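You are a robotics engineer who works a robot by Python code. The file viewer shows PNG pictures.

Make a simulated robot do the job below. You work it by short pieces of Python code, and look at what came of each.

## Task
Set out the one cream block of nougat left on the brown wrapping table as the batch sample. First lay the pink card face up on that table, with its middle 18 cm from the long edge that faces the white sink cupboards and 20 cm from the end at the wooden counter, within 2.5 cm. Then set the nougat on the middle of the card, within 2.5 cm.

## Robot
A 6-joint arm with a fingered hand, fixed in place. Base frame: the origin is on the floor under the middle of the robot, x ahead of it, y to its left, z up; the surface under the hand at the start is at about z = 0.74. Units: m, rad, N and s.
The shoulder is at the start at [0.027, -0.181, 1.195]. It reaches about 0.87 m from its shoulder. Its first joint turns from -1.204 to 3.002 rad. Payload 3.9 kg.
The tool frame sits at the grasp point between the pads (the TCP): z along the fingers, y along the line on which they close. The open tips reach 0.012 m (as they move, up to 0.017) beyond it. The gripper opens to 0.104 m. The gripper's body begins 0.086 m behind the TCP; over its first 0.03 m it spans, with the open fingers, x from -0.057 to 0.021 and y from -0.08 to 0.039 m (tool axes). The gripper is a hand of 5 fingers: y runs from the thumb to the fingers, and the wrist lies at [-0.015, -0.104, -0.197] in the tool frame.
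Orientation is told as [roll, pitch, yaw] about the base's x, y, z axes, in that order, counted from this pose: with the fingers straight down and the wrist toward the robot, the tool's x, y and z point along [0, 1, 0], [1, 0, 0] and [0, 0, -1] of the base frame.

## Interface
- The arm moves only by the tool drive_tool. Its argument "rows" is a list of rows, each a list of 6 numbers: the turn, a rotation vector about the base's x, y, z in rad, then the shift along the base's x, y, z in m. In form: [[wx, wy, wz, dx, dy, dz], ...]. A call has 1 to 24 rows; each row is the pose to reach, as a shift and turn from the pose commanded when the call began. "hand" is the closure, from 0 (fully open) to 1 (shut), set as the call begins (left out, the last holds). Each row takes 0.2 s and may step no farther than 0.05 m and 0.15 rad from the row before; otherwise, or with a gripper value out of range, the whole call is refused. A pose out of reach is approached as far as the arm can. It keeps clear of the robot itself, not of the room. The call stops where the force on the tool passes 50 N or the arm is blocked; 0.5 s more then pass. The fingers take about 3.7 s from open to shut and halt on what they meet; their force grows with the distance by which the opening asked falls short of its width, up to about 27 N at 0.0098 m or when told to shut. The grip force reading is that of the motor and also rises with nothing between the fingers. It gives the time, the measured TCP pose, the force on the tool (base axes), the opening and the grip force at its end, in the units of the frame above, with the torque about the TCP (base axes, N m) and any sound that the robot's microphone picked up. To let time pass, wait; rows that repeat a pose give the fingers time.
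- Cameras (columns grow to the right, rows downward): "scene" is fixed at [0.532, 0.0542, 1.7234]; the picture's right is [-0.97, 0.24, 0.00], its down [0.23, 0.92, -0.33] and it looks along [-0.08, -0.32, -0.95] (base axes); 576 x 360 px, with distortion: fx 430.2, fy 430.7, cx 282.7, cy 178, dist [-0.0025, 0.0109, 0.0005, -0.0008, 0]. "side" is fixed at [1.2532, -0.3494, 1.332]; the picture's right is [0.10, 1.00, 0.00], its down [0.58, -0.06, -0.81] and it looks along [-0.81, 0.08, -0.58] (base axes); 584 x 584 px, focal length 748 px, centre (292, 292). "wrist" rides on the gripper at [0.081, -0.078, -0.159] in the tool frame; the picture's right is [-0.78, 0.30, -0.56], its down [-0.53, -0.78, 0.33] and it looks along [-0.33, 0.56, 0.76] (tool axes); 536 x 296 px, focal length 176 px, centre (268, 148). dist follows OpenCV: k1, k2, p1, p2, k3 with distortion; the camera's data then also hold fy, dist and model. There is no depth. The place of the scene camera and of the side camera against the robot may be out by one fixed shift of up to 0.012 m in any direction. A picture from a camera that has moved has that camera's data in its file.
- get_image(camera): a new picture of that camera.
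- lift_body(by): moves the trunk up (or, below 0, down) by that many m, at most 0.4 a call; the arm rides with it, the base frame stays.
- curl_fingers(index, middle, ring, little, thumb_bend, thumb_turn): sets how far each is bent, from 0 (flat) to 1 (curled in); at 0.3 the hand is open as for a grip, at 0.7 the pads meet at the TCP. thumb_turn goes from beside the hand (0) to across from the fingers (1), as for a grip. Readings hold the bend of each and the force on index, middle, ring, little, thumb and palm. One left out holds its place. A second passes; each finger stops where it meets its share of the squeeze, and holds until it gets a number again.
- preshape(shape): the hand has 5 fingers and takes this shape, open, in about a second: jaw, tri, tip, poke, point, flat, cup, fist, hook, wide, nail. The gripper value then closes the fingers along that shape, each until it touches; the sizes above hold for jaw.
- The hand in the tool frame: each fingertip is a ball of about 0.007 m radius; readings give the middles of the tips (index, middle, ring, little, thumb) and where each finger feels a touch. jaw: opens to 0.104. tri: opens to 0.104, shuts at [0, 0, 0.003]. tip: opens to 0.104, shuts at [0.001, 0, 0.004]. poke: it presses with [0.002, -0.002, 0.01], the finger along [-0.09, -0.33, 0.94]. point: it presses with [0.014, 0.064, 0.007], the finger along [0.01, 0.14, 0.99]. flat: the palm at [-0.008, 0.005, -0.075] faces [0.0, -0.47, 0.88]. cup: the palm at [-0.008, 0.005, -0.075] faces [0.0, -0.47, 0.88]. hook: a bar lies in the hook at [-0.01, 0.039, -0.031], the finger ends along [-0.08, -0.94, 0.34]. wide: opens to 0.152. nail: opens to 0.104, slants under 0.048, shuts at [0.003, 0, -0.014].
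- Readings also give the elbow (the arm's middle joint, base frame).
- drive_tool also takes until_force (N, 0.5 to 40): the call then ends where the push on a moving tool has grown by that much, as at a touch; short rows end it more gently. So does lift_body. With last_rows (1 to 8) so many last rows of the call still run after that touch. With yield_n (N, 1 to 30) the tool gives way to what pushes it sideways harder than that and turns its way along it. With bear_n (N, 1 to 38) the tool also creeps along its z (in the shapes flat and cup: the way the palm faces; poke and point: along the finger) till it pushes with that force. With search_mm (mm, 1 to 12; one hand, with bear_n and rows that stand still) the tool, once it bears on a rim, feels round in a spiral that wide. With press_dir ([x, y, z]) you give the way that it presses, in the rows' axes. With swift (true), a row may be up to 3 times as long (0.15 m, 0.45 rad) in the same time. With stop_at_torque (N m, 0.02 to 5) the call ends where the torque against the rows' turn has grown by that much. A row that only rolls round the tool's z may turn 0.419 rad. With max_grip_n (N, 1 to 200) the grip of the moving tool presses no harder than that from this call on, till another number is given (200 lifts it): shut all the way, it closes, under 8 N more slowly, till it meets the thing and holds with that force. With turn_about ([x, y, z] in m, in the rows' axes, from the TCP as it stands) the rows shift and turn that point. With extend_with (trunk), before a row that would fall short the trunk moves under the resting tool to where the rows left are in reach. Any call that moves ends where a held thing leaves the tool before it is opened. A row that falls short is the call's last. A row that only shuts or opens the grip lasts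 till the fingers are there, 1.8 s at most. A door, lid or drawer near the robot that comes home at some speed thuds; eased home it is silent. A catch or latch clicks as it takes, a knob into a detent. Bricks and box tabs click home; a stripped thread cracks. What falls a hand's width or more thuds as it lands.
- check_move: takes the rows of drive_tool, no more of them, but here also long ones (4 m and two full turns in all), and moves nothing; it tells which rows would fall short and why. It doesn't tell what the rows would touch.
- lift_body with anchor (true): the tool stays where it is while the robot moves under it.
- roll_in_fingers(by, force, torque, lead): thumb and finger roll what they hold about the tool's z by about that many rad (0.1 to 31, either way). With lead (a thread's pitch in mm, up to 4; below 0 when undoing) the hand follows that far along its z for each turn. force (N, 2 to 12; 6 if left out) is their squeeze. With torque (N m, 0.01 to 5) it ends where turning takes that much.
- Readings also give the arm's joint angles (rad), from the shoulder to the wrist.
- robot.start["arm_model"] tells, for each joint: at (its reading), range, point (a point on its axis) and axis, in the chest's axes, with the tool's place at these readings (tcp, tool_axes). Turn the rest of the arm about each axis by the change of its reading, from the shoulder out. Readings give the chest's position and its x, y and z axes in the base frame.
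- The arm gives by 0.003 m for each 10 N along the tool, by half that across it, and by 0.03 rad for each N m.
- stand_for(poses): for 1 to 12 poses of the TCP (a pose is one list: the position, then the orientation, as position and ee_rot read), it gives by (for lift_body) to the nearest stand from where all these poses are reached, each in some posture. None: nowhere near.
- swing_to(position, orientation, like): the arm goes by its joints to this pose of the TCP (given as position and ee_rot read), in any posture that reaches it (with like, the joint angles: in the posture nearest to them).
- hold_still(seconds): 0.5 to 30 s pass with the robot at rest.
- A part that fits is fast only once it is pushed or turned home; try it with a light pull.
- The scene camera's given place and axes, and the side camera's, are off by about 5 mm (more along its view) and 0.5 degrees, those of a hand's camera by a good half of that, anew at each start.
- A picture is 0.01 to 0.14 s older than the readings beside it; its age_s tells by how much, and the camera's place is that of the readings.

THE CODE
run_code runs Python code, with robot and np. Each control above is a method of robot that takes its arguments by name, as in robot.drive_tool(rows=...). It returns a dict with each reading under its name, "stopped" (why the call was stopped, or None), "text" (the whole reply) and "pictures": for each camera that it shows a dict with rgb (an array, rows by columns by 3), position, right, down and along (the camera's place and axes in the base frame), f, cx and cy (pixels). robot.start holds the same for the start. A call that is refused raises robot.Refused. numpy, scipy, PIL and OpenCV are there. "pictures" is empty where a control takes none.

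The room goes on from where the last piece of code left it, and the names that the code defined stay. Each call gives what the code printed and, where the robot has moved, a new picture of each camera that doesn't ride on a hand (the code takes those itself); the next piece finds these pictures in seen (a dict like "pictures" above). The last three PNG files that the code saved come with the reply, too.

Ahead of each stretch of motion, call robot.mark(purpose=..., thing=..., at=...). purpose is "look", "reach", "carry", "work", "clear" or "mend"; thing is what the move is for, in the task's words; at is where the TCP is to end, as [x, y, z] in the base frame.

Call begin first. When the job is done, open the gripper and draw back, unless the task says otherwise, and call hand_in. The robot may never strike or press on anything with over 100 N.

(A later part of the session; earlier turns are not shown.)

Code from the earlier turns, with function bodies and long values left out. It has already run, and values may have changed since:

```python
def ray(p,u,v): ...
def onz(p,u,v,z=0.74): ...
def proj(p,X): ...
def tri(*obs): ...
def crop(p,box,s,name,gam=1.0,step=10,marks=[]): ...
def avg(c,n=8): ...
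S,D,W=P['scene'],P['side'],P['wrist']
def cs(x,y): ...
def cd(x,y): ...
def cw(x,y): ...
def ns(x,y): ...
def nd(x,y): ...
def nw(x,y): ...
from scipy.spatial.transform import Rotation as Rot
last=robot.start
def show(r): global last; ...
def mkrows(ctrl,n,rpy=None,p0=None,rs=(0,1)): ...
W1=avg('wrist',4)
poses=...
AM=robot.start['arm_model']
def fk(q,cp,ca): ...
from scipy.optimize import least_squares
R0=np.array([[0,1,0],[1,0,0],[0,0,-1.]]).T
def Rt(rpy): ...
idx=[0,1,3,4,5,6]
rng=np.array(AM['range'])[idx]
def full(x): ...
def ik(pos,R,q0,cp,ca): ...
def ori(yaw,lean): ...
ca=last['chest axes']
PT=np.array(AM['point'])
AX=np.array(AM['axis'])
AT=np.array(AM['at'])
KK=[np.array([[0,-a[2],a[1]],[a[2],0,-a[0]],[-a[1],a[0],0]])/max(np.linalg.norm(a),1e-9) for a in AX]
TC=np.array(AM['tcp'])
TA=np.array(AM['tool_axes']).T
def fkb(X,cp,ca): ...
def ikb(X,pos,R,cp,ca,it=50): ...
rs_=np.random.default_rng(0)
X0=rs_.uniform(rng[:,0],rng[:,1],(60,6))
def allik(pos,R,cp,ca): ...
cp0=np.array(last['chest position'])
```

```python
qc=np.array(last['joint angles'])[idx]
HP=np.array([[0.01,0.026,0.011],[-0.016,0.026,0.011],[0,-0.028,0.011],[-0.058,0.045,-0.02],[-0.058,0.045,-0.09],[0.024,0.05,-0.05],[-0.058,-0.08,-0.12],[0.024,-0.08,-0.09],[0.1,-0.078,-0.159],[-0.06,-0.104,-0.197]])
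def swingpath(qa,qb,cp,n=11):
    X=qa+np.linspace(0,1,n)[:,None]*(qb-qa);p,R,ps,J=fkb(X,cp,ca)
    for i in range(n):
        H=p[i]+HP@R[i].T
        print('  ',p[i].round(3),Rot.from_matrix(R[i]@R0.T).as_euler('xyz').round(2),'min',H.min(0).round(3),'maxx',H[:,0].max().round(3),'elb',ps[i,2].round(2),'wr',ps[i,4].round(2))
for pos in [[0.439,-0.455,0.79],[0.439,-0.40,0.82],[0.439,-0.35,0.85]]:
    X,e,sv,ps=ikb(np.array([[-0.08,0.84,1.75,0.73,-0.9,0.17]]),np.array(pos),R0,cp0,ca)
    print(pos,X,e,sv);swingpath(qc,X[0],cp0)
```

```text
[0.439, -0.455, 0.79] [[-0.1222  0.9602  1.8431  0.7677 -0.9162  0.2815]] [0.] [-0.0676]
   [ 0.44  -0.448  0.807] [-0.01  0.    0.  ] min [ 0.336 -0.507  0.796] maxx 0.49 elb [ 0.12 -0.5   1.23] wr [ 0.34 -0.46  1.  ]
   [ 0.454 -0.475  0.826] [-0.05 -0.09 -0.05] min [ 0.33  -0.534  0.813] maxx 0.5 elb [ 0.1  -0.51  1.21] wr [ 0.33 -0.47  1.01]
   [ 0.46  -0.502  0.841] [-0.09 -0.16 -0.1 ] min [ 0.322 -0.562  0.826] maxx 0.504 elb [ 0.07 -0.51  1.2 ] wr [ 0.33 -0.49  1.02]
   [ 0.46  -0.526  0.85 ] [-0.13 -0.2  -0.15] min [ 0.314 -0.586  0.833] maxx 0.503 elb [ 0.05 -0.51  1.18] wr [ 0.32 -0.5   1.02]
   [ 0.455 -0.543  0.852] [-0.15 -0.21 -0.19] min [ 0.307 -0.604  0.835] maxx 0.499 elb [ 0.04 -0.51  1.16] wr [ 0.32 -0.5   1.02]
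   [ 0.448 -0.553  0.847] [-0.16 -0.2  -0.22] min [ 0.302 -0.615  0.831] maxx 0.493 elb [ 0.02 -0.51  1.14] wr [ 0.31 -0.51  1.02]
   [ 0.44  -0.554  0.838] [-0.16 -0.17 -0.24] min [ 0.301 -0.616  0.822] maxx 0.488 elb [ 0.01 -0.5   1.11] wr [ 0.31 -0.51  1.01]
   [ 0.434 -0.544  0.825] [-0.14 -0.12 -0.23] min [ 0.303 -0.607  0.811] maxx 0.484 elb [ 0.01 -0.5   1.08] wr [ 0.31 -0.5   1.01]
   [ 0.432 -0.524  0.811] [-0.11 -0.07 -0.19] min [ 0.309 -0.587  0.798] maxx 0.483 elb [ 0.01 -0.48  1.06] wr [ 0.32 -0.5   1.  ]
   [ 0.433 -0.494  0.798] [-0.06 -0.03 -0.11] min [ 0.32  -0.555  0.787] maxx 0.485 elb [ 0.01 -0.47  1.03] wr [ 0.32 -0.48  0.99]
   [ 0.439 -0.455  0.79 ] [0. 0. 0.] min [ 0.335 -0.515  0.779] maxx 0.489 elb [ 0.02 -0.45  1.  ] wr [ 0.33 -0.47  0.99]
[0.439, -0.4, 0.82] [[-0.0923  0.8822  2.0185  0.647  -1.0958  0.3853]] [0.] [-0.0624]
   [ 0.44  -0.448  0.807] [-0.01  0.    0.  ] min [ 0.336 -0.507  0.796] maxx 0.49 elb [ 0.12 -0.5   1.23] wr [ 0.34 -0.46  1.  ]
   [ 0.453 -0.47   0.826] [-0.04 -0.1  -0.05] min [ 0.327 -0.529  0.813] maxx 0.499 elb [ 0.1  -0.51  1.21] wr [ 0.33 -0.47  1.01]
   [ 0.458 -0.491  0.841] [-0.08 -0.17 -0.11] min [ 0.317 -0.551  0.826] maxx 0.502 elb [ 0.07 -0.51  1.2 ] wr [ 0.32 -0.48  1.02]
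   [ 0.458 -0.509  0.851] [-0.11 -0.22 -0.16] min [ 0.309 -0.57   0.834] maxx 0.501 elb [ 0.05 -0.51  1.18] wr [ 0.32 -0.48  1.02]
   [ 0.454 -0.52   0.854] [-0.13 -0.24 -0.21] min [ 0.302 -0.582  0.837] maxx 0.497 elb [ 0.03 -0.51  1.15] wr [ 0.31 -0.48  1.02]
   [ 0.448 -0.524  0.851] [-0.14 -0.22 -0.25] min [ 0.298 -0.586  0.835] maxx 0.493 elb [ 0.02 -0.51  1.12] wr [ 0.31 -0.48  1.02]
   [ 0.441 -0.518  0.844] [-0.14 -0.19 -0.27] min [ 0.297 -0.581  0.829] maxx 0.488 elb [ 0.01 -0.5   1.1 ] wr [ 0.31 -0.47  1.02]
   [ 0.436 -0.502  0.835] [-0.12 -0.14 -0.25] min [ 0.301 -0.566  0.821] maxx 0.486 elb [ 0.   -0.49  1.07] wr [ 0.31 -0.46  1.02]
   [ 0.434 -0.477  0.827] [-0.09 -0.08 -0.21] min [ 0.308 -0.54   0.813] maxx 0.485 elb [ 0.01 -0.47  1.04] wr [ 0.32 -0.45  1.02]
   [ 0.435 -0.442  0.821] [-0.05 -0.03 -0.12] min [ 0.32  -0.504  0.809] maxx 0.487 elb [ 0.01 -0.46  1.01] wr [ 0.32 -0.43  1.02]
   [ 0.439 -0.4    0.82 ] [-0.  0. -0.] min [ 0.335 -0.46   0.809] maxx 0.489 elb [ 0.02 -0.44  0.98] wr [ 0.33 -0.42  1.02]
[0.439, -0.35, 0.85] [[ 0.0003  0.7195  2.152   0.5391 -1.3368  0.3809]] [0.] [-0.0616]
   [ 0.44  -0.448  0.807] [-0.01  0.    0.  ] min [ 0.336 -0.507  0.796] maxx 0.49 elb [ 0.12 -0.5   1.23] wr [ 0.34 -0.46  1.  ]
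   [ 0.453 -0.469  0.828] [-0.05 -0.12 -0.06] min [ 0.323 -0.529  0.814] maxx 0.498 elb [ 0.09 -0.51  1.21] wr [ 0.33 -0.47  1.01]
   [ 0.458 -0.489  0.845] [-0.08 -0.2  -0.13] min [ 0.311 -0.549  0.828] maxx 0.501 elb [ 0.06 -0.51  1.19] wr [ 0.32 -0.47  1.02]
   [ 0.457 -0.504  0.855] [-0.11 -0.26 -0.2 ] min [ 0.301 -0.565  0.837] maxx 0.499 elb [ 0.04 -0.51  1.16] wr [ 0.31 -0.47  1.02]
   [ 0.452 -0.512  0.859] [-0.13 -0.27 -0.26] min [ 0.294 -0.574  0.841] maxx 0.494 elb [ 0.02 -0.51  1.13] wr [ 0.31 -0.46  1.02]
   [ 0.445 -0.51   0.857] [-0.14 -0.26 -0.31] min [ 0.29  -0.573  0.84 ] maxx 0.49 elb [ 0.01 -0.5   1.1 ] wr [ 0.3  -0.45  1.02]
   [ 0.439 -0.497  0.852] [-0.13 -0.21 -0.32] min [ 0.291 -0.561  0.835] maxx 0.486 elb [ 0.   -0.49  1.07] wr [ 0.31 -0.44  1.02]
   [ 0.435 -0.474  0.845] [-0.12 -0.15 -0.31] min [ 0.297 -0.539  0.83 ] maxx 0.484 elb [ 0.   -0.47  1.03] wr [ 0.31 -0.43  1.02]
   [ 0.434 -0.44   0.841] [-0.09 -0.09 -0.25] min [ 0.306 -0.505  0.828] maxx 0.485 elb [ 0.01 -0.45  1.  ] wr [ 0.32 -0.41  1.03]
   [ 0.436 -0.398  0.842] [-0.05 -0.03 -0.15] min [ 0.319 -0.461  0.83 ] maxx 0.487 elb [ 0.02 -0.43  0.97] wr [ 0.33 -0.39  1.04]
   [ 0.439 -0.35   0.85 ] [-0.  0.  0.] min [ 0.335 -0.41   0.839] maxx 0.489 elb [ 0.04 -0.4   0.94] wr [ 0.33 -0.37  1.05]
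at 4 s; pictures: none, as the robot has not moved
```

```python
def track(q,posL,RL,cpL):
    out=[]
    for pos,R,cp in zip(posL,RL,cpL):
        X,e,sv,ps=ikb(q[None],np.array(pos),R,cp,ca,120);q=X[0];out.append((q,e[0],sv[0],ps[0]))
    return out
pc,Rc,_,_=fkb(qc[None],cp0,ca)
dzs=np.arange(0,-0.081,-0.005)
T=track(qc,[pc[0]]*len(dzs),[Rc[0]]*len(dzs),[cp0+[0,0,d] for d in dzs])
for d,t in zip(dzs,T): print(round(d,3),t[0].round(2),round(t[1],4),round(t[2],3))
print(robot.check_move(rows=[[0,0,0,0,0,float(-d)] for d in dzs[1:]])['text'])
for k in [7,8,9]:
  for pos in [[0.439,-0.45,0.78],[0.439,-0.45,0.79]]:
    cp=cp0+[0,0,dzs[k]]
    X,e,sv,ps=ikb(np.array([[-0.08,0.84,1.75,0.73,-0.9,0.17]]),np.array(pos),R0,cp,ca)
    print(dzs[k],pos,X,e,sv);swingpath(T[k][0],X[0],cp,5)
```

```text
0.0 [-0.9   1.87  1.68 -0.3  -0.13  2.16] 0.0 0.006
-0.005 [-0.87  1.83  1.75 -0.04 -0.18  1.87] 0.0 0.013
-0.01 [-0.84  1.81  1.79  0.12 -0.22  1.68] 0.0 0.017
-0.015 [-0.8   1.78  1.83  0.25 -0.25  1.54] 0.0 0.02
-0.02 [-0.76  1.76  1.86  0.36 -0.29  1.41] 0.0 0.022
-0.025 [-0.72  1.73  1.88  0.45 -0.32  1.3 ] 0.0 0.023
-0.03 [-0.68  1.71  1.9   0.53 -0.36  1.21] 0.0 0.024
-0.035 [-0.64  1.68  1.93  0.6  -0.4   1.12] 0.0 0.024
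-0.04 [-0.6   1.65  1.94  0.66 -0.44  1.03] 0.0 0.023
-0.045 [-0.55  1.61  1.96  0.72 -0.49  0.95] 0.0 0.02
-0.05 [-0.49  1.57  1.98  0.78 -0.55  0.86] 0.0 0.016
-0.055 [-0.4   1.49  1.99  0.83 -0.64  0.75] 0.0 0.007
-0.06 [-0.45  1.57  2.    0.84 -0.58  0.81] 0.0046 -0.002
-0.065 [-0.35  1.46  2.01  0.89 -0.69  0.69] 0.0107 -0.016
-0.07 [-0.35  1.49  2.02  0.9  -0.68  0.7 ] 0.0151 -0.017
-0.075 [-0.34  1.5   2.02  0.93 -0.69  0.69] 0.0175 -0.019
-0.08 [-0.04  1.15  2.03  0.97 -1.05  0.38] 0.0101 0.01
would fall short: row 12, 13, 14, 15, 16 (row 12: the arm can't take that pose from this posture; short by 0.007 m and 0.0 rad; the last pose is in reach with the trunk moved by 0.05 m; with extend_with the robot looks for a place from which the rows are in reach)
fingertips at the last pose, as now bent (base frame): [[0.458, -0.439, 0.883], [0.458, -0.457, 0.883], [0.432, -0.473, 0.942], [0.431, -0.484, 0.949], [0.418, -0.448, 0.884]]
-0.035 [0.439, -0.45, 0.78] [[-0.1531  1.0503  1.9076  0.7915 -0.9138  0.3705]] [0.] [-0.0525]
   [ 0.44  -0.448  0.807] [-0.01  0.    0.  ] min [ 0.336 -0.507  0.796] maxx 0.49 elb [ 0.07 -0.51  1.17] wr [ 0.34 -0.46  1.  ]
   [ 0.438 -0.474  0.809] [-0.05 -0.03 -0.05] min [ 0.326 -0.533  0.797] maxx 0.488 elb [ 0.04 -0.51  1.13] wr [ 0.33 -0.47  1.  ]
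   [ 0.435 -0.484  0.803] [-0.06 -0.03 -0.07] min [ 0.321 -0.543  0.791] maxx 0.485 elb [ 0.02 -0.51  1.09] wr [ 0.32 -0.48  1.  ]
   [ 0.434 -0.476  0.792] [-0.04 -0.02 -0.06] min [ 0.323 -0.535  0.78 ] maxx 0.484 elb [ 0.02 -0.49  1.04] wr [ 0.33 -0.48  0.99]
   [ 0.439 -0.45   0.78 ] [-0.  0.  0.] min [ 0.335 -0.51   0.769] maxx 0.489 elb [ 0.02 -0.47  0.99] wr [ 0.33 -0.47  0.98]
-0.035 [0.439, -0.45, 0.79] [[-0.1709  1.0996  1.9273  0.8091 -0.899   0.4086]] [0.] [-0.0453]
   [ 0.44  -0.448  0.807] [-0.01  0.    0.  ] min [ 0.336 -0.507  0.796] maxx 0.49 elb [ 0.07 -0.51  1.17] wr [ 0.34 -0.46  1.  ]
   [ 0.439 -0.471  0.81 ] [-0.04 -0.03 -0.04] min [ 0.327 -0.53   0.799] maxx 0.488 elb [ 0.04 -0.51  1.13] wr [ 0.33 -0.47  1.01]
   [ 0.436 -0.48   0.807] [-0.05 -0.03 -0.06] min [ 0.323 -0.539  0.795] maxx 0.486 elb [ 0.03 -0.51  1.09] wr [ 0.33 -0.48  1.  ]
   [ 0.435 -0.473  0.799] [-0.04 -0.02 -0.05] min [ 0.325 -0.532  0.787] maxx 0.485 elb [ 0.02 -0.5   1.05] wr [ 0.33 -0.47  0.99]
   [ 0.439 -0.45   0.79 ] [ 0.  0. -0.] min [ 0.335 -0.51   0.779] maxx 0.489 elb [ 0.02 -0.48  1.01] wr [ 0.33 -0.47  0.99]
-0.04 [0.439, -0.45, 0.78] [[-0.1615  1.0742  1.9175  0.8002 -0.9072  0.389 ]] [0.] [-0.049]
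   [ 0.44  -0.448  0.807] [-0.01  0.    0.  ] min [ 0.336 -0.507  0.796] maxx 0.49 elb [ 0.07 -0.51  1.16] wr [ 0.34 -0.46  1.  ]
   [ 0.438 -0.469  0.807] [-0.04 -0.02 -0.04] min [ 0.328 -0.528  0.795] maxx 0.488 elb [ 0.04 -0.51  1.12] wr [ 0.33 -0.47  1.  ]
   [ 0.435 -0.477  0.801] [-0.05 -0.03 -0.05] min [ 0.324 -0.536  0.789] maxx 0.485 elb [ 0.02 -0.51  1.08] wr [ 0.33 -0.48  1.  ]
   [ 0.435 -0.47   0.791] [-0.03 -0.01 -0.04] min [ 0.326 -0.53   0.779] maxx 0.485 elb [ 0.02 -0.49  1.04] wr [ 0.33 -0.47  0.99]
   [ 0.439 -0.45   0.78 ] [0. 0. 0.] min [ 0.335 -0.51   0.769] maxx 0.489 elb [ 0.02 -0.47  0.99] wr [ 0.33 -0.47  0.98]
-0.04 [0.439, -0.45, 0.79] [[-0.1816  1.1269  1.9368  0.8182 -0.8889  0.4294]] [0.] [-0.0414]
   [ 0.44  -0.448  0.807] [-0.01  0.    0.  ] min [ 0.336 -0.507  0.796] maxx 0.49 elb [ 0.07 -0.51  1.16] wr [ 0.34 -0.46  1.  ]
   [ 0.438 -0.466  0.808] [-0.03 -0.02 -0.03] min [ 0.329 -0.525  0.797] maxx 0.488 elb [ 0.04 -0.51  1.12] wr [ 0.33 -0.47  1.  ]
   [ 0.436 -0.473  0.805] [-0.04 -0.02 -0.05] min [ 0.326 -0.532  0.793] maxx 0.486 elb [ 0.03 -0.51  1.09] wr [ 0.33 -0.47  1.  ]
   [ 0.436 -0.467  0.798] [-0.03 -0.01 -0.04] min [ 0.327 -0.526  0.786] maxx 0.486 elb [ 0.02 -0.5   1.05] wr [ 0.33 -0.47  0.99]
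   [ 0.439 -0.45   0.79 ] [0. 0. 0.] min [ 0.335 -0.51   0.779] maxx 0.489 elb [ 0.02 -0.48  1.01] wr [ 0.33 -0.47  0.99]
-0.045 [0.439, -0.45, 0.78] [[-0.1709  1.0996  1.9273  0.8091 -0.899   0.4086]] [0.] [-0.0453]
   [ 0.44  -0.448  0.807] [-0.01  0.    0.  ] min [ 0.336 -0.507  0.796] maxx 0.49 elb [ 0.06 -0.51  1.14] wr [ 0.34 -0.46  1.  ]
   [ 0.438 -0.464  0.805] [-0.03 -0.02 -0.03] min [ 0.33  -0.523  0.794] maxx 0.488 elb [ 0.04 -0.51  1.11] wr [ 0.33 -0.47  1.  ]
   [ 0.436 -0.47   0.799] [-0.03 -0.02 -0.04] min [ 0.326 -0.529  0.787] maxx 0.486 elb [ 0.02 -0.51  1.07] wr [ 0.33 -0.47  0.99]
   [ 0.436 -0.465  0.79 ] [-0.02 -0.01 -0.03] min [ 0.328 -0.524  0.779] maxx 0.486 elb [ 0.02 -0.49  1.04] wr [ 0.33 -0.47  0.99]
   [ 0.439 -0.45   0.78 ] [-0.  0.  0.] min [ 0.335 -0.51   0.769] maxx 0.489 elb [ 0.02 -0.48  1.  ] wr [ 0.33 -0.47  0.98]
-0.045 [0.439, -0.45, 0.79] [[-0.1939  1.1564  1.9461  0.8274 -0.8762  0.452 ]] [0.] [-0.0373]
   [ 0.44  -0.448  0.807] [-0.01  0.    0.  ] min [ 0.336 -0.507  0.796] maxx 0.49 elb [ 0.06 -0.51  1.14] wr [ 0.34 -0.46  1.  ]
   [ 0.439 -0.461  0.807] [-0.03 -0.01 -0.02] min [ 0.331 -0.52   0.795] maxx 0.488 elb [ 0.04 -0.51  1.11] wr [ 0.33 -0.47  1.  ]
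   [ 0.437 -0.466  0.803] [-0.03 -0.01 -0.03] min [ 0.328 -0.525  0.791] maxx 0.487 elb [ 0.03 -0.51  1.08] wr [ 0.33 -0.47  1.  ]
   [ 0.437 -0.462  0.797] [-0.02 -0.01 -0.03] min [ 0.329 -0.521  0.786] maxx 0.487 elb [ 0.02 -0.5   1.05] wr [ 0.33 -0.47  0.99]
   [ 0.439 -0.45   0.79 ] [-0.  0.  0.] min [ 0.335 -0.51   0.779] maxx 0.489 elb [ 0.02 -0.49  1.01] wr [ 0.33 -0.47  0.99]
at 4 s; pictures: scene, side
```

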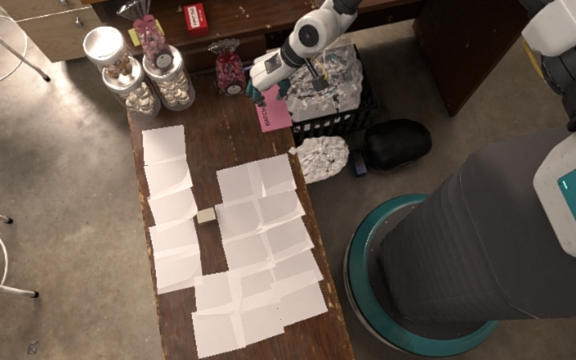

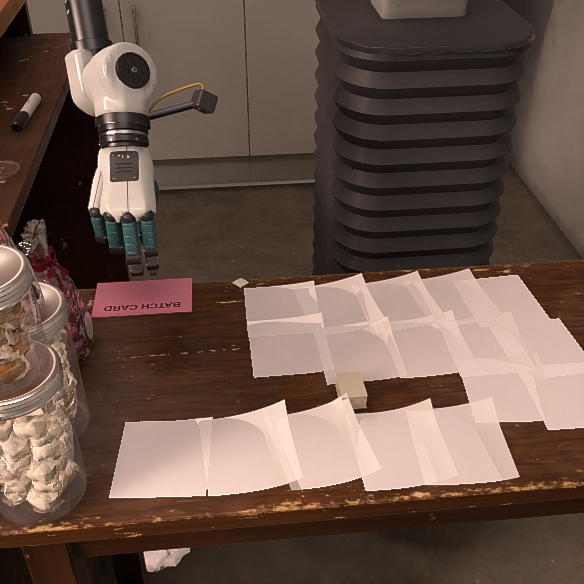

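```python
cp=cp0+[0,0,-0.05]
path=[[0.439,-0.45,0.785],[0.439,-0.457,0.752],[0.46,-0.43,0.752],[0.5,-0.41,0.752],[0.585,-0.4,0.752],[0.585,-0.4,0.8]]
T=track(np.array([-0.19,1.15,1.94,0.83,-0.88,0.45]),path,[R0]*6,[cp]*6)
for p_,t in zip(path,T): print(p_,t[0].round(2),round(t[1],4),round(t[2],3),t[3][2].round(2))
assert max(t[1] for t in T)<1e-3 and max(t[2] for t in T)<-0.03
robot.mark(purpose='reach',thing='pink card',at=[0.439,-0.456,0.753])
r=robot.lift_body(by=-0.05,anchor=True);last=r;print(r['text'])
cp=np.array(r['chest position']);ca=r['chest axes']
X,e,sv,ps=ikb(T[0][0][None],np.array([0.438,-0.45,0.785]),R0,cp,ca);print(X,e,sv)
swingpath(np.array(r['joint angles'])[idx],X[0],cp,7)
```

```text
[0.439, -0.45, 0.785] [-0.19  1.16  1.95  0.83 -0.88  0.45] 0.0 -0.037 [ 0.02 -0.49  1.01]
[0.439, -0.457, 0.752] [-0.14  1.01  1.86  0.79 -0.91  0.32] 0.0 -0.06 [ 0.02 -0.46  0.97]
[0.46, -0.43, 0.752] [ 0.01  0.83  1.86  0.69 -1.07  0.24] 0.0 -0.08 [ 0.04 -0.43  0.92]
[0.5, -0.41, 0.752] [ 0.2   0.63  1.75  0.58 -1.21  0.11] 0.0 -0.104 [ 0.09 -0.38  0.88]
[0.585, -0.4, 0.752] [ 0.53  0.42  1.39  0.44 -1.23 -0.08] 0.0 -0.116 [ 0.19 -0.32  0.89]
[0.585, -0.4, 0.8] [ 0.57  0.46  1.48  0.46 -1.35 -0.04] 0.0 -0.117 [ 0.2  -0.33  0.9 ]
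t: 5.6
position: [0.4412, -0.4505, 0.8058]
ee_rot: [-0.001, 0.001, 0.003]
ft_force: [0.4, 0.2, 0.4]
ft_torque: [0.01, -0.03, -0.01]
width: 0.0265
gripper_force: 0.0
shape: tri
bend: [0.61, 0.61, 0.95, 0.96, 0.59, 1.0]
finger forces: [0.0, 0.0, 0.1, 0.0, 0.0, 0.0]
fingertips: [[0.0096, 0.0188, 0.0044], [-0.0086, 0.0195, 0.0042], [-0.0257, -0.0067, -0.055], [-0.0359, -0.0077, -0.0628], [-0.0006, -0.0204, 0.0032]]
joint angles: [-0.525, 1.573, 0.0, 1.963, 0.688, -0.494, 0.941]
elbow: [0.0599, -0.5091, 1.1454]
out of reach, approached as far as the arm can: row 1
trunk travel left (down, up): [-0.27, 0.187]
chest position: [-0.0036, -0.0048, 1.1641]
chest axes: [[0.9956, 0.0004, -0.0941], [0.0, 1.0, 0.0041], [0.0941, -0.0041, 0.9956]]
[[-0.2241  1.1583  1.9398  0.7977 -0.8188  0.4699]] [0.] [-0.0373]
   [ 0.442 -0.446  0.808] [-0. -0.  0.] min [ 0.338 -0.505  0.797] maxx 0.492 elb [ 0.06 -0.51  1.14] wr [ 0.34 -0.46  1.01]
   [ 0.441 -0.454  0.807] [-0.02 -0.01 -0.01] min [ 0.334 -0.513  0.796] maxx 0.491 elb [ 0.05 -0.51  1.13] wr [ 0.33 -0.46  1.  ]
   [ 0.439 -0.46   0.805] [-0.02 -0.01 -0.02] min [ 0.332 -0.518  0.793] maxx 0.489 elb [ 0.04 -0.51  1.11] wr [ 0.33 -0.47  1.  ]
   [ 0.438 -0.462  0.801] [-0.02 -0.01 -0.03] min [ 0.33  -0.521  0.789] maxx 0.488 elb [ 0.03 -0.51  1.09] wr [ 0.33 -0.47  1.  ]
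   [ 0.437 -0.461  0.796] [-0.02 -0.01 -0.02] min [ 0.33  -0.52   0.785] maxx 0.487 elb [ 0.03 -0.5   1.07] wr [ 0.33 -0.47  0.99]
   [ 0.437 -0.457  0.791] [-0.01 -0.01 -0.02] min [ 0.331 -0.516  0.779] maxx 0.487 elb [ 0.02 -0.49  1.05] wr [ 0.33 -0.47  0.99]
   [ 0.438 -0.45   0.785] [0. 0. 0.] min [ 0.334 -0.51   0.774] maxx 0.488 elb [ 0.02 -0.48  1.03] wr [ 0.33 -0.47  0.98]
at 6 s; pictures: scene, side
```

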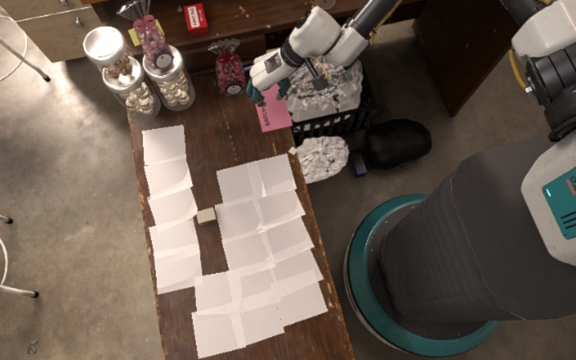

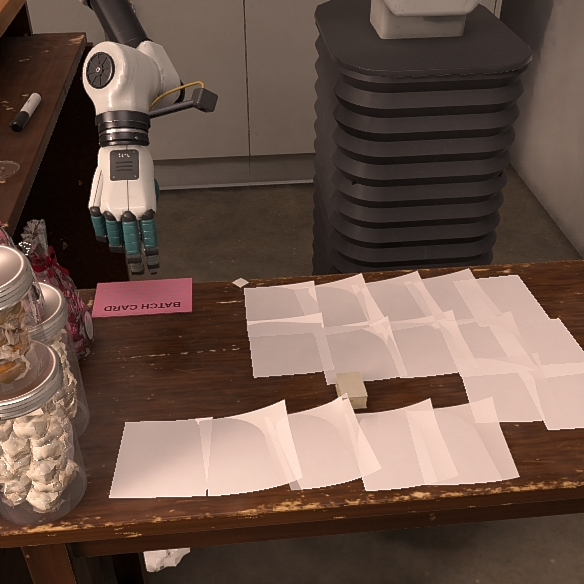

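```python
r=robot.swing_to(position=[0.438,-0.452,0.783],orientation=[0,0,0],like=[float(a) for a in full(X[0])]);last=r;print(r['text'])
p0=np.array(r['position'])
print(robot.check_move(rows=[[0,0,0]+[float(a) for a in np.array(p_)-p0] for p_ in path[1:]])['text'])
W2=avg('wrist',4)
crop(W2,(100,60,380,296),5,'a.png',0.8,20,[[0.4355,-0.459,0.741]])
```

```text
t: 8.0
position: [0.4386, -0.4519, 0.7824]
ee_rot: [0.001, 0.002, 0.003]
ft_force: [0.3, 0.8, -0.2]
ft_torque: [0.02, 0.0, 0.03]
width: 0.0265
gripper_force: 0.0
shape: tri
bend: [0.61, 0.61, 0.95, 0.96, 0.59, 1.0]
finger forces: [0.0, 0.0, 0.0, 0.0, 0.0, 0.0]
fingertips: [[0.0096, 0.0188, 0.0044], [-0.0086, 0.0195, 0.0042], [-0.0257, -0.0067, -0.055], [-0.0359, -0.0077, -0.0628], [-0.0006, -0.0204, 0.0032]]
joint angles: [-0.218, 1.152, 0.0, 1.943, 0.796, -0.827, 0.464]
elbow: [0.0218, -0.4849, 1.0248]
trunk travel left (down, up): [-0.27, 0.187]
chest position: [-0.0038, -0.0046, 1.1643]
chest axes: [[0.9956, 0.0004, -0.0939], [0.0, 1.0, 0.004], [0.0939, -0.0039, 0.9956]]
every row is in reach
fingertips at the last pose, as now bent (base frame): [[0.603, -0.391, 0.797], [0.603, -0.409, 0.797], [0.577, -0.425, 0.856], [0.576, -0.436, 0.863], [0.563, -0.4, 0.798]]
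at 8 s; pictures: scene, side, a.png
```

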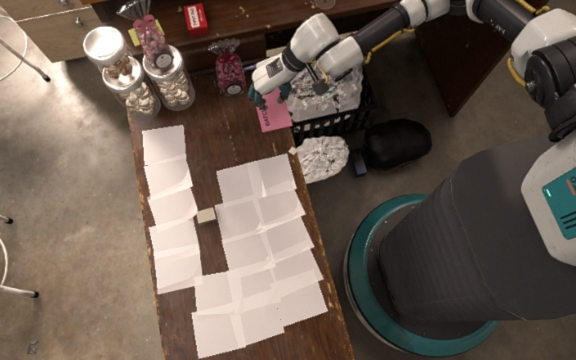

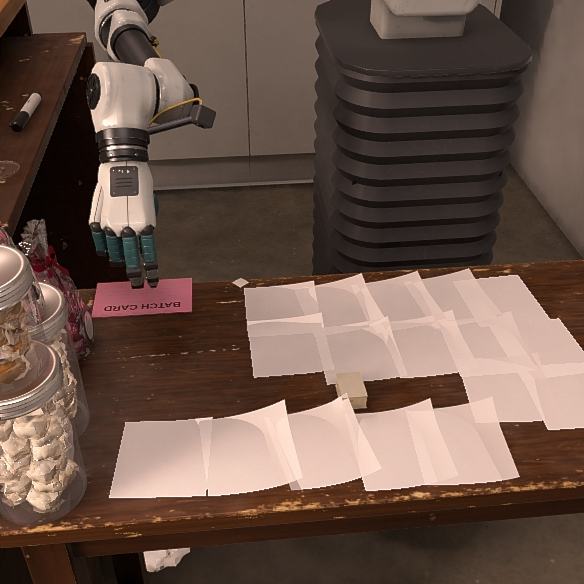

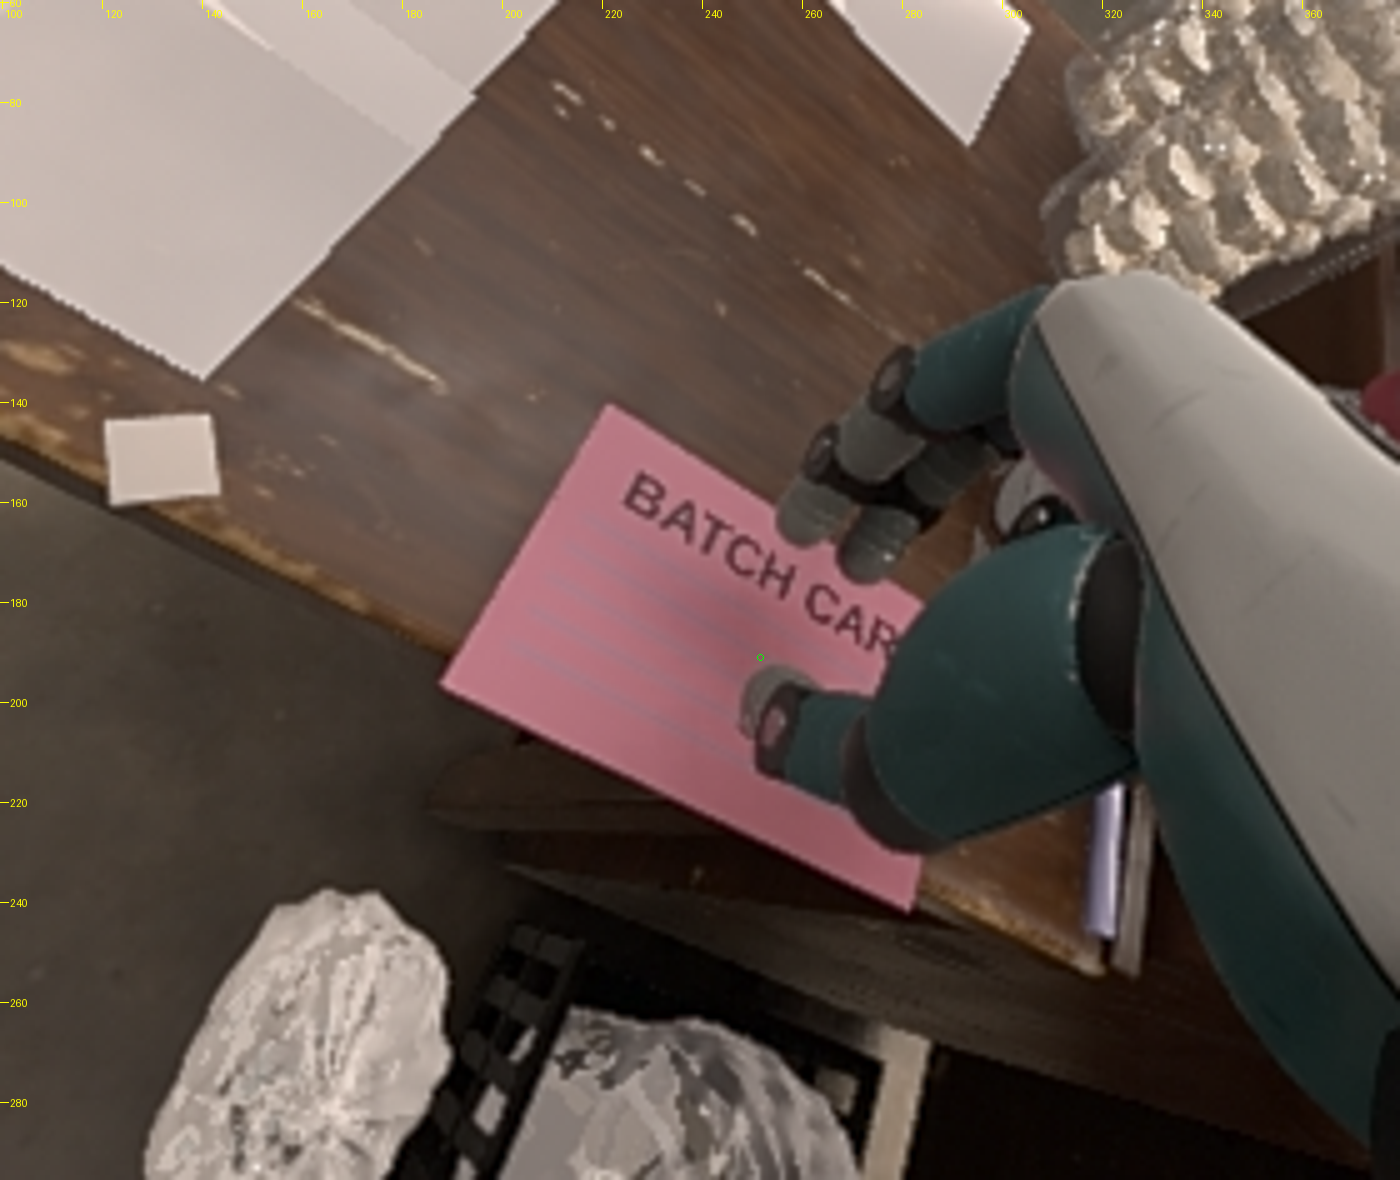

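```python
for u,v in [(608,402),(439,684),(910,913),(1108,975),(203,381),(300,578),(970,148)]: print(onz(W2,100+u/5-.5,60+v/5-.5,0.741))
robot.mark(purpose='reach',thing='pink card',at=[0.4375,-0.459,0.752])
rows=[[0,0,0,-0.0005,-0.003,-0.006],[0,0,0,-0.001,-0.006,-0.013],[0,0,0,-0.001,-0.007,-0.02]]+[[0,0,0,-0.001,-0.007,-0.02-0.0015*i] for i in range(1,13)]
r=robot.drive_tool(rows=rows,until_force=3);last=r;print(r['text'])
W3=avg('wrist',4)
crop(W3,(100,60,380,296),5,'a.png',0.8,20,[[0.4355,-0.459,0.741]])
```

```text
[ 0.4744 -0.394   0.741 ]
[ 0.3969 -0.3937  0.741 ]
[ 0.396  -0.5229  0.741 ]
[ 0.4037 -0.5956  0.741 ]
[ 0.4288 -0.3241  0.741 ]
[ 0.4035 -0.3603  0.741 ]
[ 0.6616 -0.4649  0.741 ]
t: 11.1
position: [0.4365, -0.4582, 0.7544]
ee_rot: [0.002, 0.001, 0.002]
ft_force: [0.3, -0.8, -0.3]
ft_torque: [0.05, 0.04, 0.01]
width: 0.0261
gripper_force: 0.1
shape: tri
bend: [0.61, 0.61, 0.95, 0.96, 0.6, 1.0]
finger forces: [0.1, 0.0, 0.0, 0.0, 0.0, 0.0]
fingertips: [[0.0096, 0.0188, 0.0044], [-0.0086, 0.0195, 0.0042], [-0.0257, -0.0067, -0.055], [-0.0359, -0.0077, -0.0628], [0.0003, -0.0195, 0.0027]]
joint angles: [-0.164, 1.025, 0.0, 1.869, 0.777, -0.855, 0.337]
elbow: [0.021, -0.4648, 0.9857]
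joints allow a turn about the tool's z of: [2.094, -1.745]
trunk travel left (down, up): [-0.27, 0.188]
chest position: [-0.0038, -0.0046, 1.1643]
chest axes: [[0.9956, 0.0004, -0.0939], [0.0, 1.0, 0.0039], [0.0939, -0.0039, 0.9956]]
stopped in row 11: the force on the tool changed by as much as was asked; the commanded pose now lies on the row's line, as far along as the tool got
at 11 s; pictures: scene, side, a.png
```

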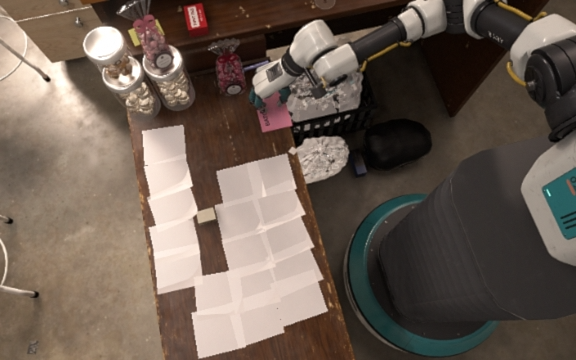

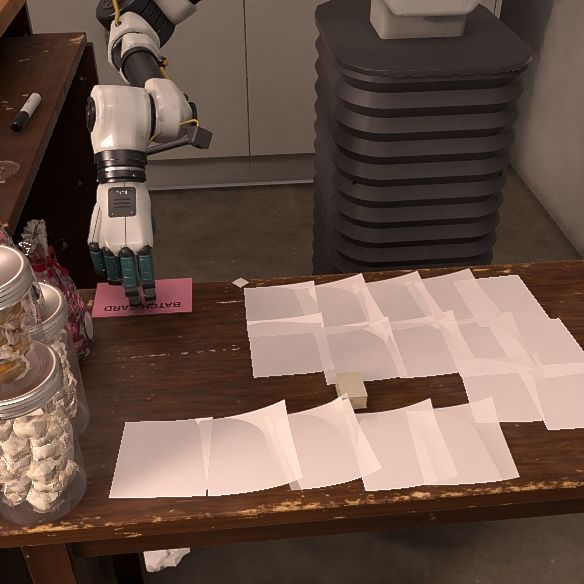

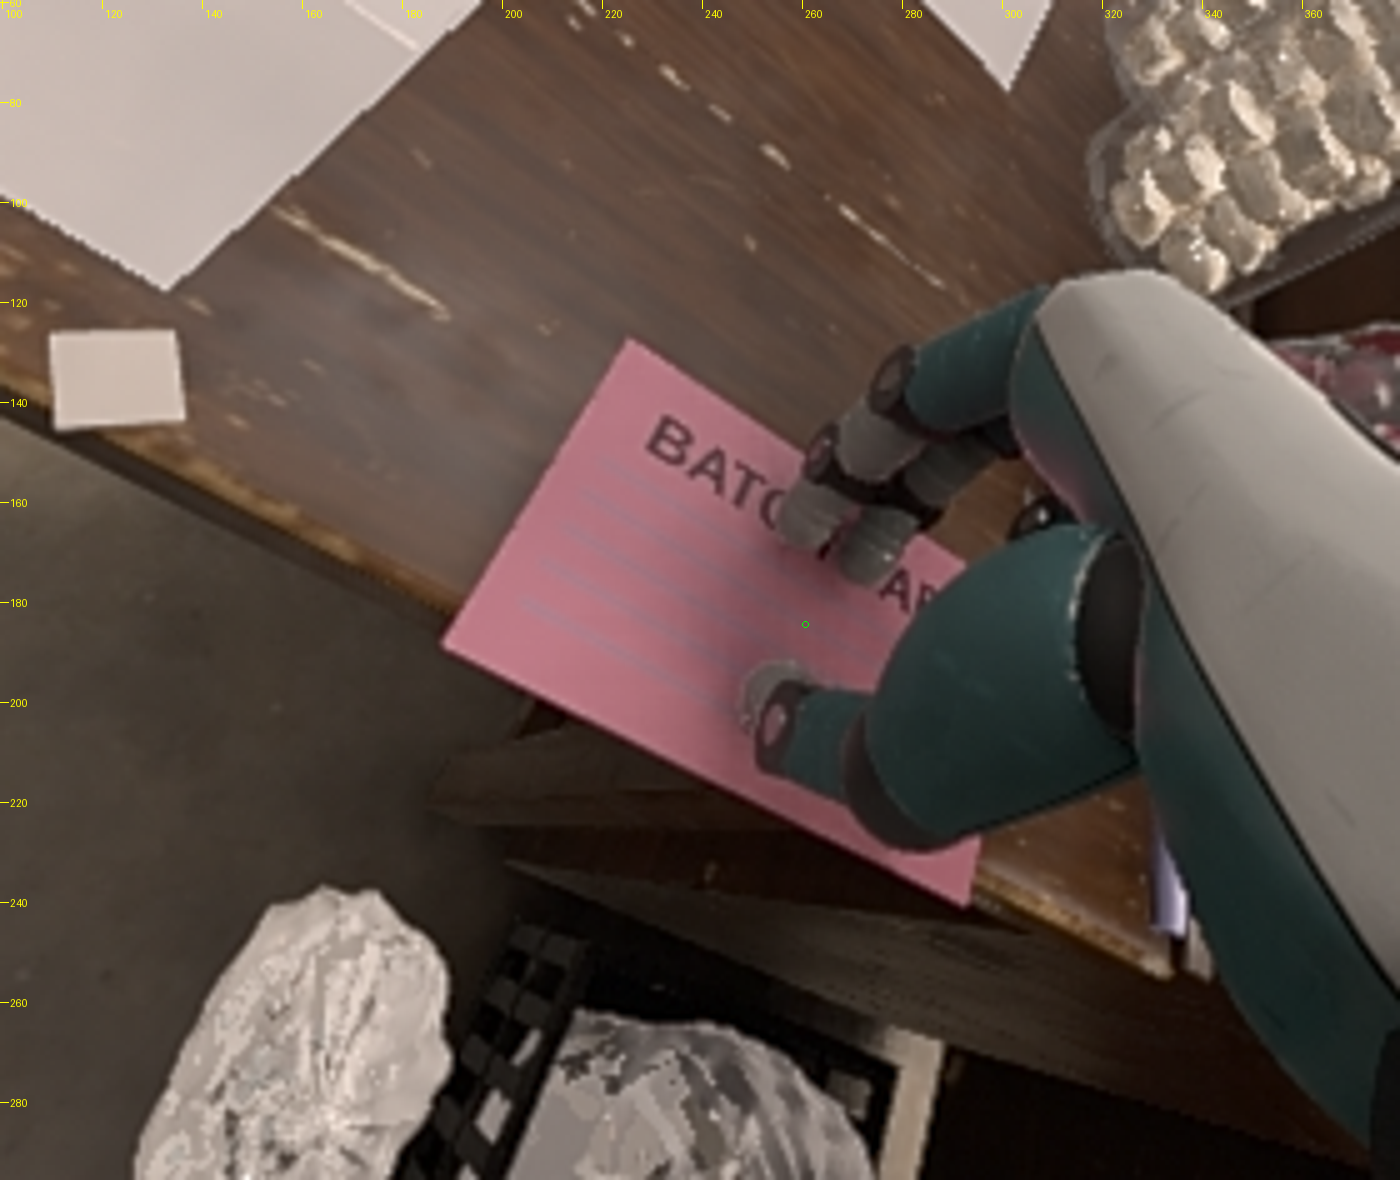

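```python
robot.mark(purpose='carry',thing='pink card',at=[0.585,-0.398,0.752])
pS=np.array(last['position'])
rows=[[0,0,0,0,0,-0.001]]*4+[r_[:5]+[-0.001] for r_ in mkrows([pS+[0.012,0.02,0],pS+[0.035,0.034,0]],8)]
r=robot.drive_tool(rows=rows,bear_n=4);last=r;print(r['text'])
W4=avg('wrist',4)
crop(W4,(100,60,380,296),5,'a.png',0.8,20)
```

```text
t: 13.8
position: [0.4719, -0.4246, 0.754]
ee_rot: [0.0, 0.002, 0.002]
ft_force: [-0.1, 0.0, 3.8]
ft_torque: [0.01, 0.12, 0.02]
width: 0.0259
gripper_force: 0.2
shape: tri
bend: [0.61, 0.61, 0.95, 0.96, 0.6, 1.0]
finger forces: [0.0, 0.1, 0.1, 0.0, 4.3, 0.0]
fingertips: [[0.0096, 0.0188, 0.0044], [-0.0086, 0.0195, 0.0042], [-0.0257, -0.0067, -0.055], [-0.0359, -0.0077, -0.0628], [0.0002, -0.0205, 0.0029]]
touch: [-, -, -, -, [0.0034, -0.0244, 0.0123]]
joint angles: [0.058, 0.768, 0.0, 1.829, 0.658, -1.087, 0.199]
elbow: [0.0548, -0.4105, 0.9232]
joints allow a turn about the tool's z of: [2.094, -1.745]
trunk travel left (down, up): [-0.27, 0.188]
chest position: [-0.0042, -0.0037, 1.1647]
chest axes: [[0.9956, 0.0002, -0.0936], [0.0001, 1.0, 0.0033], [0.0936, -0.0033, 0.9956]]
at 14 s; pictures: scene, side, a.png
```

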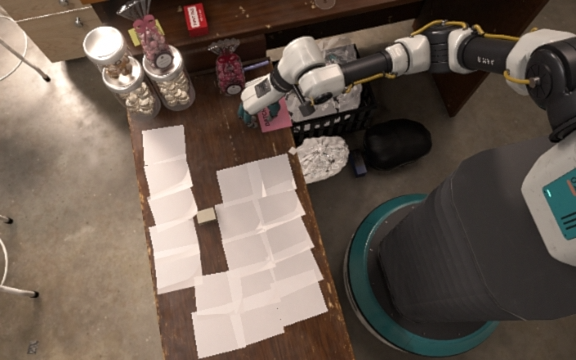

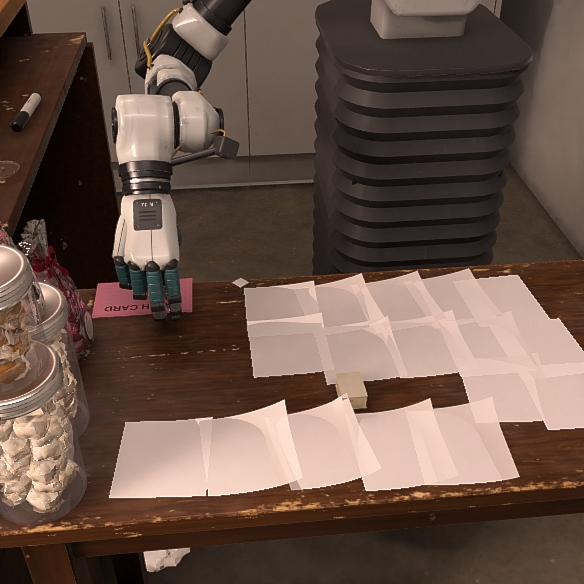

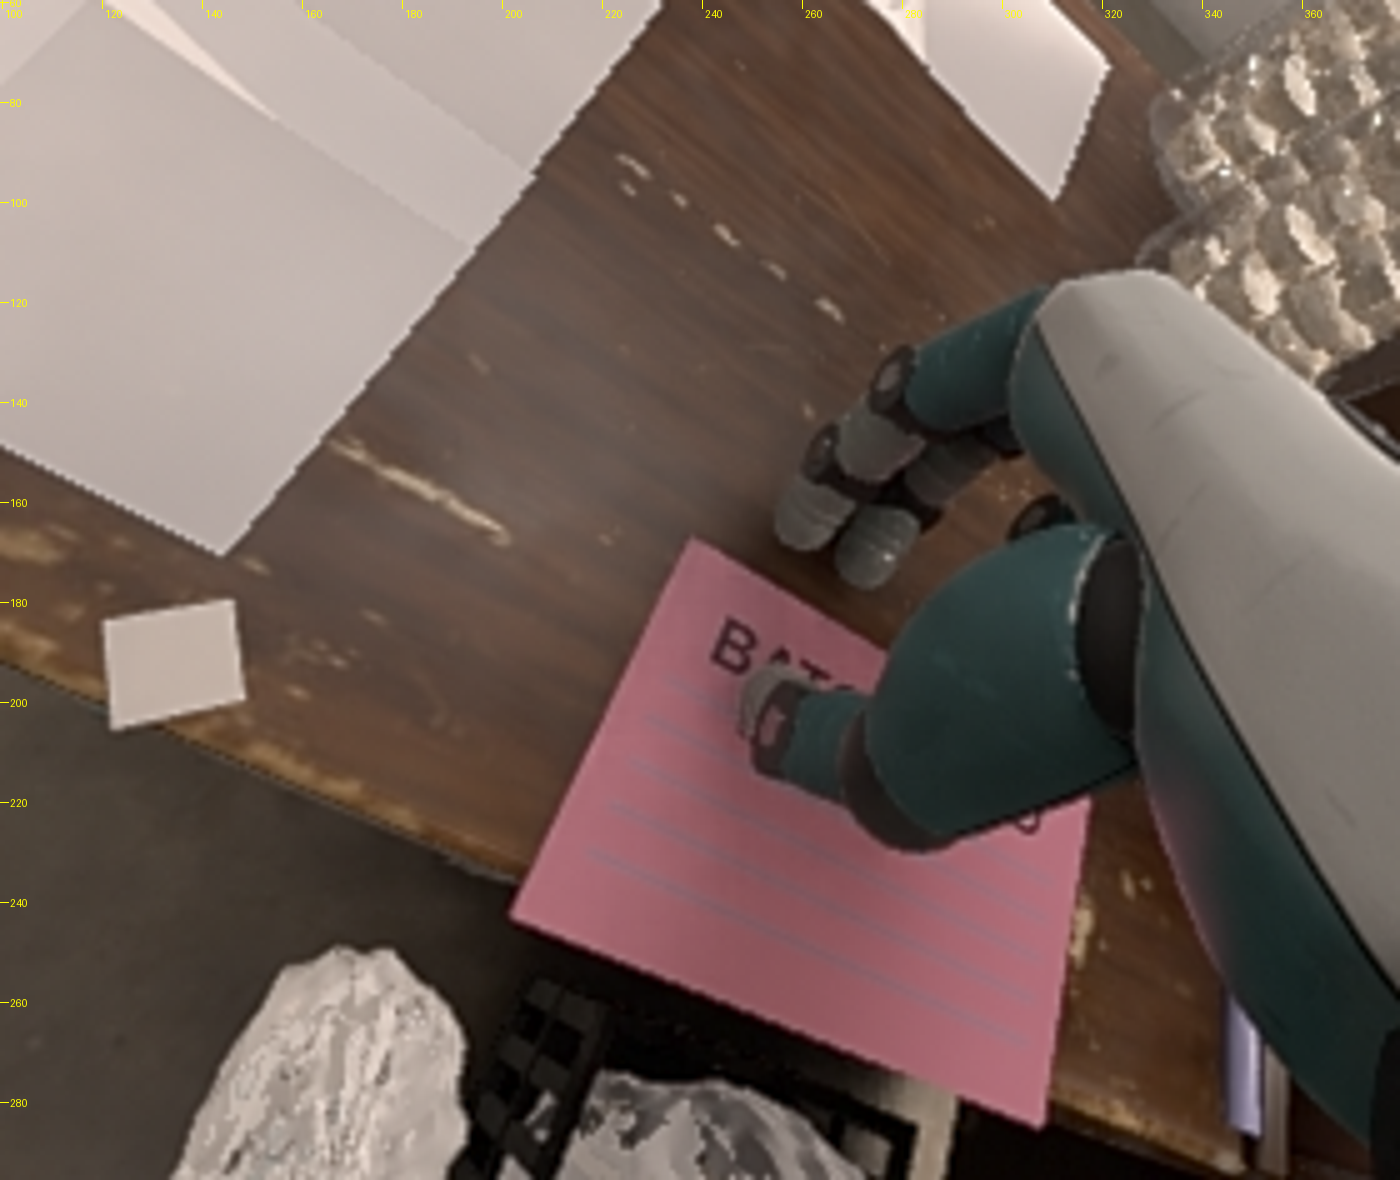

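```python
for u,v in [(692,535),(509,917),(1046,1128),(221,556)]: print(onz(W4,100+u/5-.5,60+v/5-.5,0.743))
for u,v in [(629,336),(441,645),(967,908),(166,293)]: print(onz(W3,100+u/5-.5,60+v/5-.5,0.743))
cp=np.array(last['chest position']);ca=last['chest axes'];qc=np.array(last['joint angles'])[idx]
def chk(poses):
    p0=np.array(last['position']);Rc=Rot.from_euler('xyz',last['ee_rot'])
    rows=[[float(a) for a in list((Rot.from_euler('xyz',p_[3:])*Rc.inv()).as_rotvec())+list(np.array(p_[:3])-p0)] for p_ in poses]
    print(robot.check_move(rows=rows)['text'].split('\n')[0])
    cp=np.array(last['chest position'])
    T=track(np.array(last['joint angles'])[idx],[p_[:3] for p_ in poses],[Rt(p_[3:]) for p_ in poses],[cp]*len(poses))
    for p_,t in zip(poses,T): print('  ',np.round(p_,3),t[0].round(2),round(t[1],4),round(t[2],3),t[3][2].round(2),t[3][4].round(2))
for pitch in [0,0.15]:
    chk([[0.42,-0.44,0.775,0,pitch,0],[0.36,-0.455,0.77,0,pitch,0],[0.36,-0.455,0.745,0,pitch,0],[0.4,-0.42,0.745,0,pitch,0],[0.45,-0.4,0.745,0,pitch,0],[0.505,-0.395,0.745,0,pitch,0]])
```

```text
[ 0.4736 -0.3929  0.743 ]
[ 0.3967 -0.3925  0.743 ]
[ 0.3969 -0.5212  0.743 ]
[ 0.4279 -0.3234  0.743 ]
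[ 0.4729 -0.3923  0.743 ]
[ 0.3962 -0.3925  0.743 ]
[ 0.3957 -0.5196  0.743 ]
[ 0.4274 -0.3235  0.743 ]
would fall short: row 2, 3, 4 (row 2: the arm can't take that pose from this posture; short by 0.056 m and 0.0 rad; another posture of the arm reaches the last pose; with extend_with the robot looks for a place from which the rows are in reach)
   [ 0.42  -0.44   0.775  0.     0.     0.   ] [-0.36  1.23  1.98  0.71 -0.71  0.61] 0.0 -0.025 [ 0.01 -0.49  1.05] [ 0.32 -0.46  0.97]
   [ 0.36  -0.455  0.77   0.     0.     0.   ] [-0.59  1.32  1.98  0.53 -0.52  0.84] 0.039 0.005 [ 0.03 -0.51  1.12] [ 0.29 -0.46  0.94]
   [ 0.36  -0.455  0.745  0.     0.     0.   ] [-0.78  1.46  1.88  0.19 -0.33  1.28] 0.021 -0.001 [ 0.01 -0.51  1.1 ] [ 0.27 -0.46  0.93]
   [ 0.4   -0.42   0.745  0.     0.     0.   ] [-0.91  1.73  1.83 -0.27 -0.28  1.98] 0.0 0.015 [ 0.09 -0.51  1.16] [ 0.3  -0.43  0.94]
   [ 0.45  -0.4    0.745  0.     0.     0.   ] [-1.04  2.11  1.63 -0.83 -0.24  2.93] 0.0 0.018 [ 0.2  -0.47  1.21] [ 0.35 -0.41  0.94]
   [ 0.505 -0.395  0.745  0.     0.     0.   ] [-1.11  2.32  1.5  -0.89 -0.23  3.  ] 0.068 0.018 [ 0.26 -0.42  1.22] [ 0.39 -0.4   0.94]
would fall short: row 2, 3 (row 2: the arm can't take that pose from this posture; short by 0.037 m and 0.0 rad; another posture of the arm reaches the last pose; with extend_with the robot looks for a place from which the rows are in reach)
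   [ 0.42  -0.44   0.775  0.     0.15   0.   ] [-0.1   1.04  1.94  0.85 -1.09  0.35] 0.0 -0.05 [ 0.03 -0.47  0.99] [ 0.35 -0.46  0.99]
   [ 0.36  -0.455  0.77   0.     0.15   0.   ] [-0.61  1.55  2.01  0.86 -0.56  0.76] 0.0518 -0.024 [ 0.01 -0.5   1.06] [ 0.31 -0.45  0.96]
   [ 0.36  -0.455  0.745  0.     0.15   0.   ] [-0.56  1.4   1.97  0.81 -0.62  0.66] 0.0547 -0.025 [ 0.01 -0.49  1.06] [ 0.3  -0.45  0.95]
   [ 0.4   -0.42   0.745  0.     0.15   0.   ] [-0.18  0.97  1.97  0.74 -1.07  0.38] 0.0 -0.057 [ 0.01 -0.45  0.97] [ 0.33 -0.44  0.96]
   [ 0.45  -0.4    0.745  0.     0.15   0.   ] [ 0.1   0.68  1.85  0.61 -1.31  0.18] 0.0 -0.09 [ 0.07 -0.39  0.9 ] [ 0.38 -0.42  0.96]
   [ 0.505 -0.395  0.745  0.     0.15   0.   ] [ 0.33  0.52  1.64  0.51 -1.37  0.04] 0.0 -0.113 [ 0.13 -0.34  0.89] [ 0.43 -0.41  0.96]
at 14 s; pictures: scene, side
```

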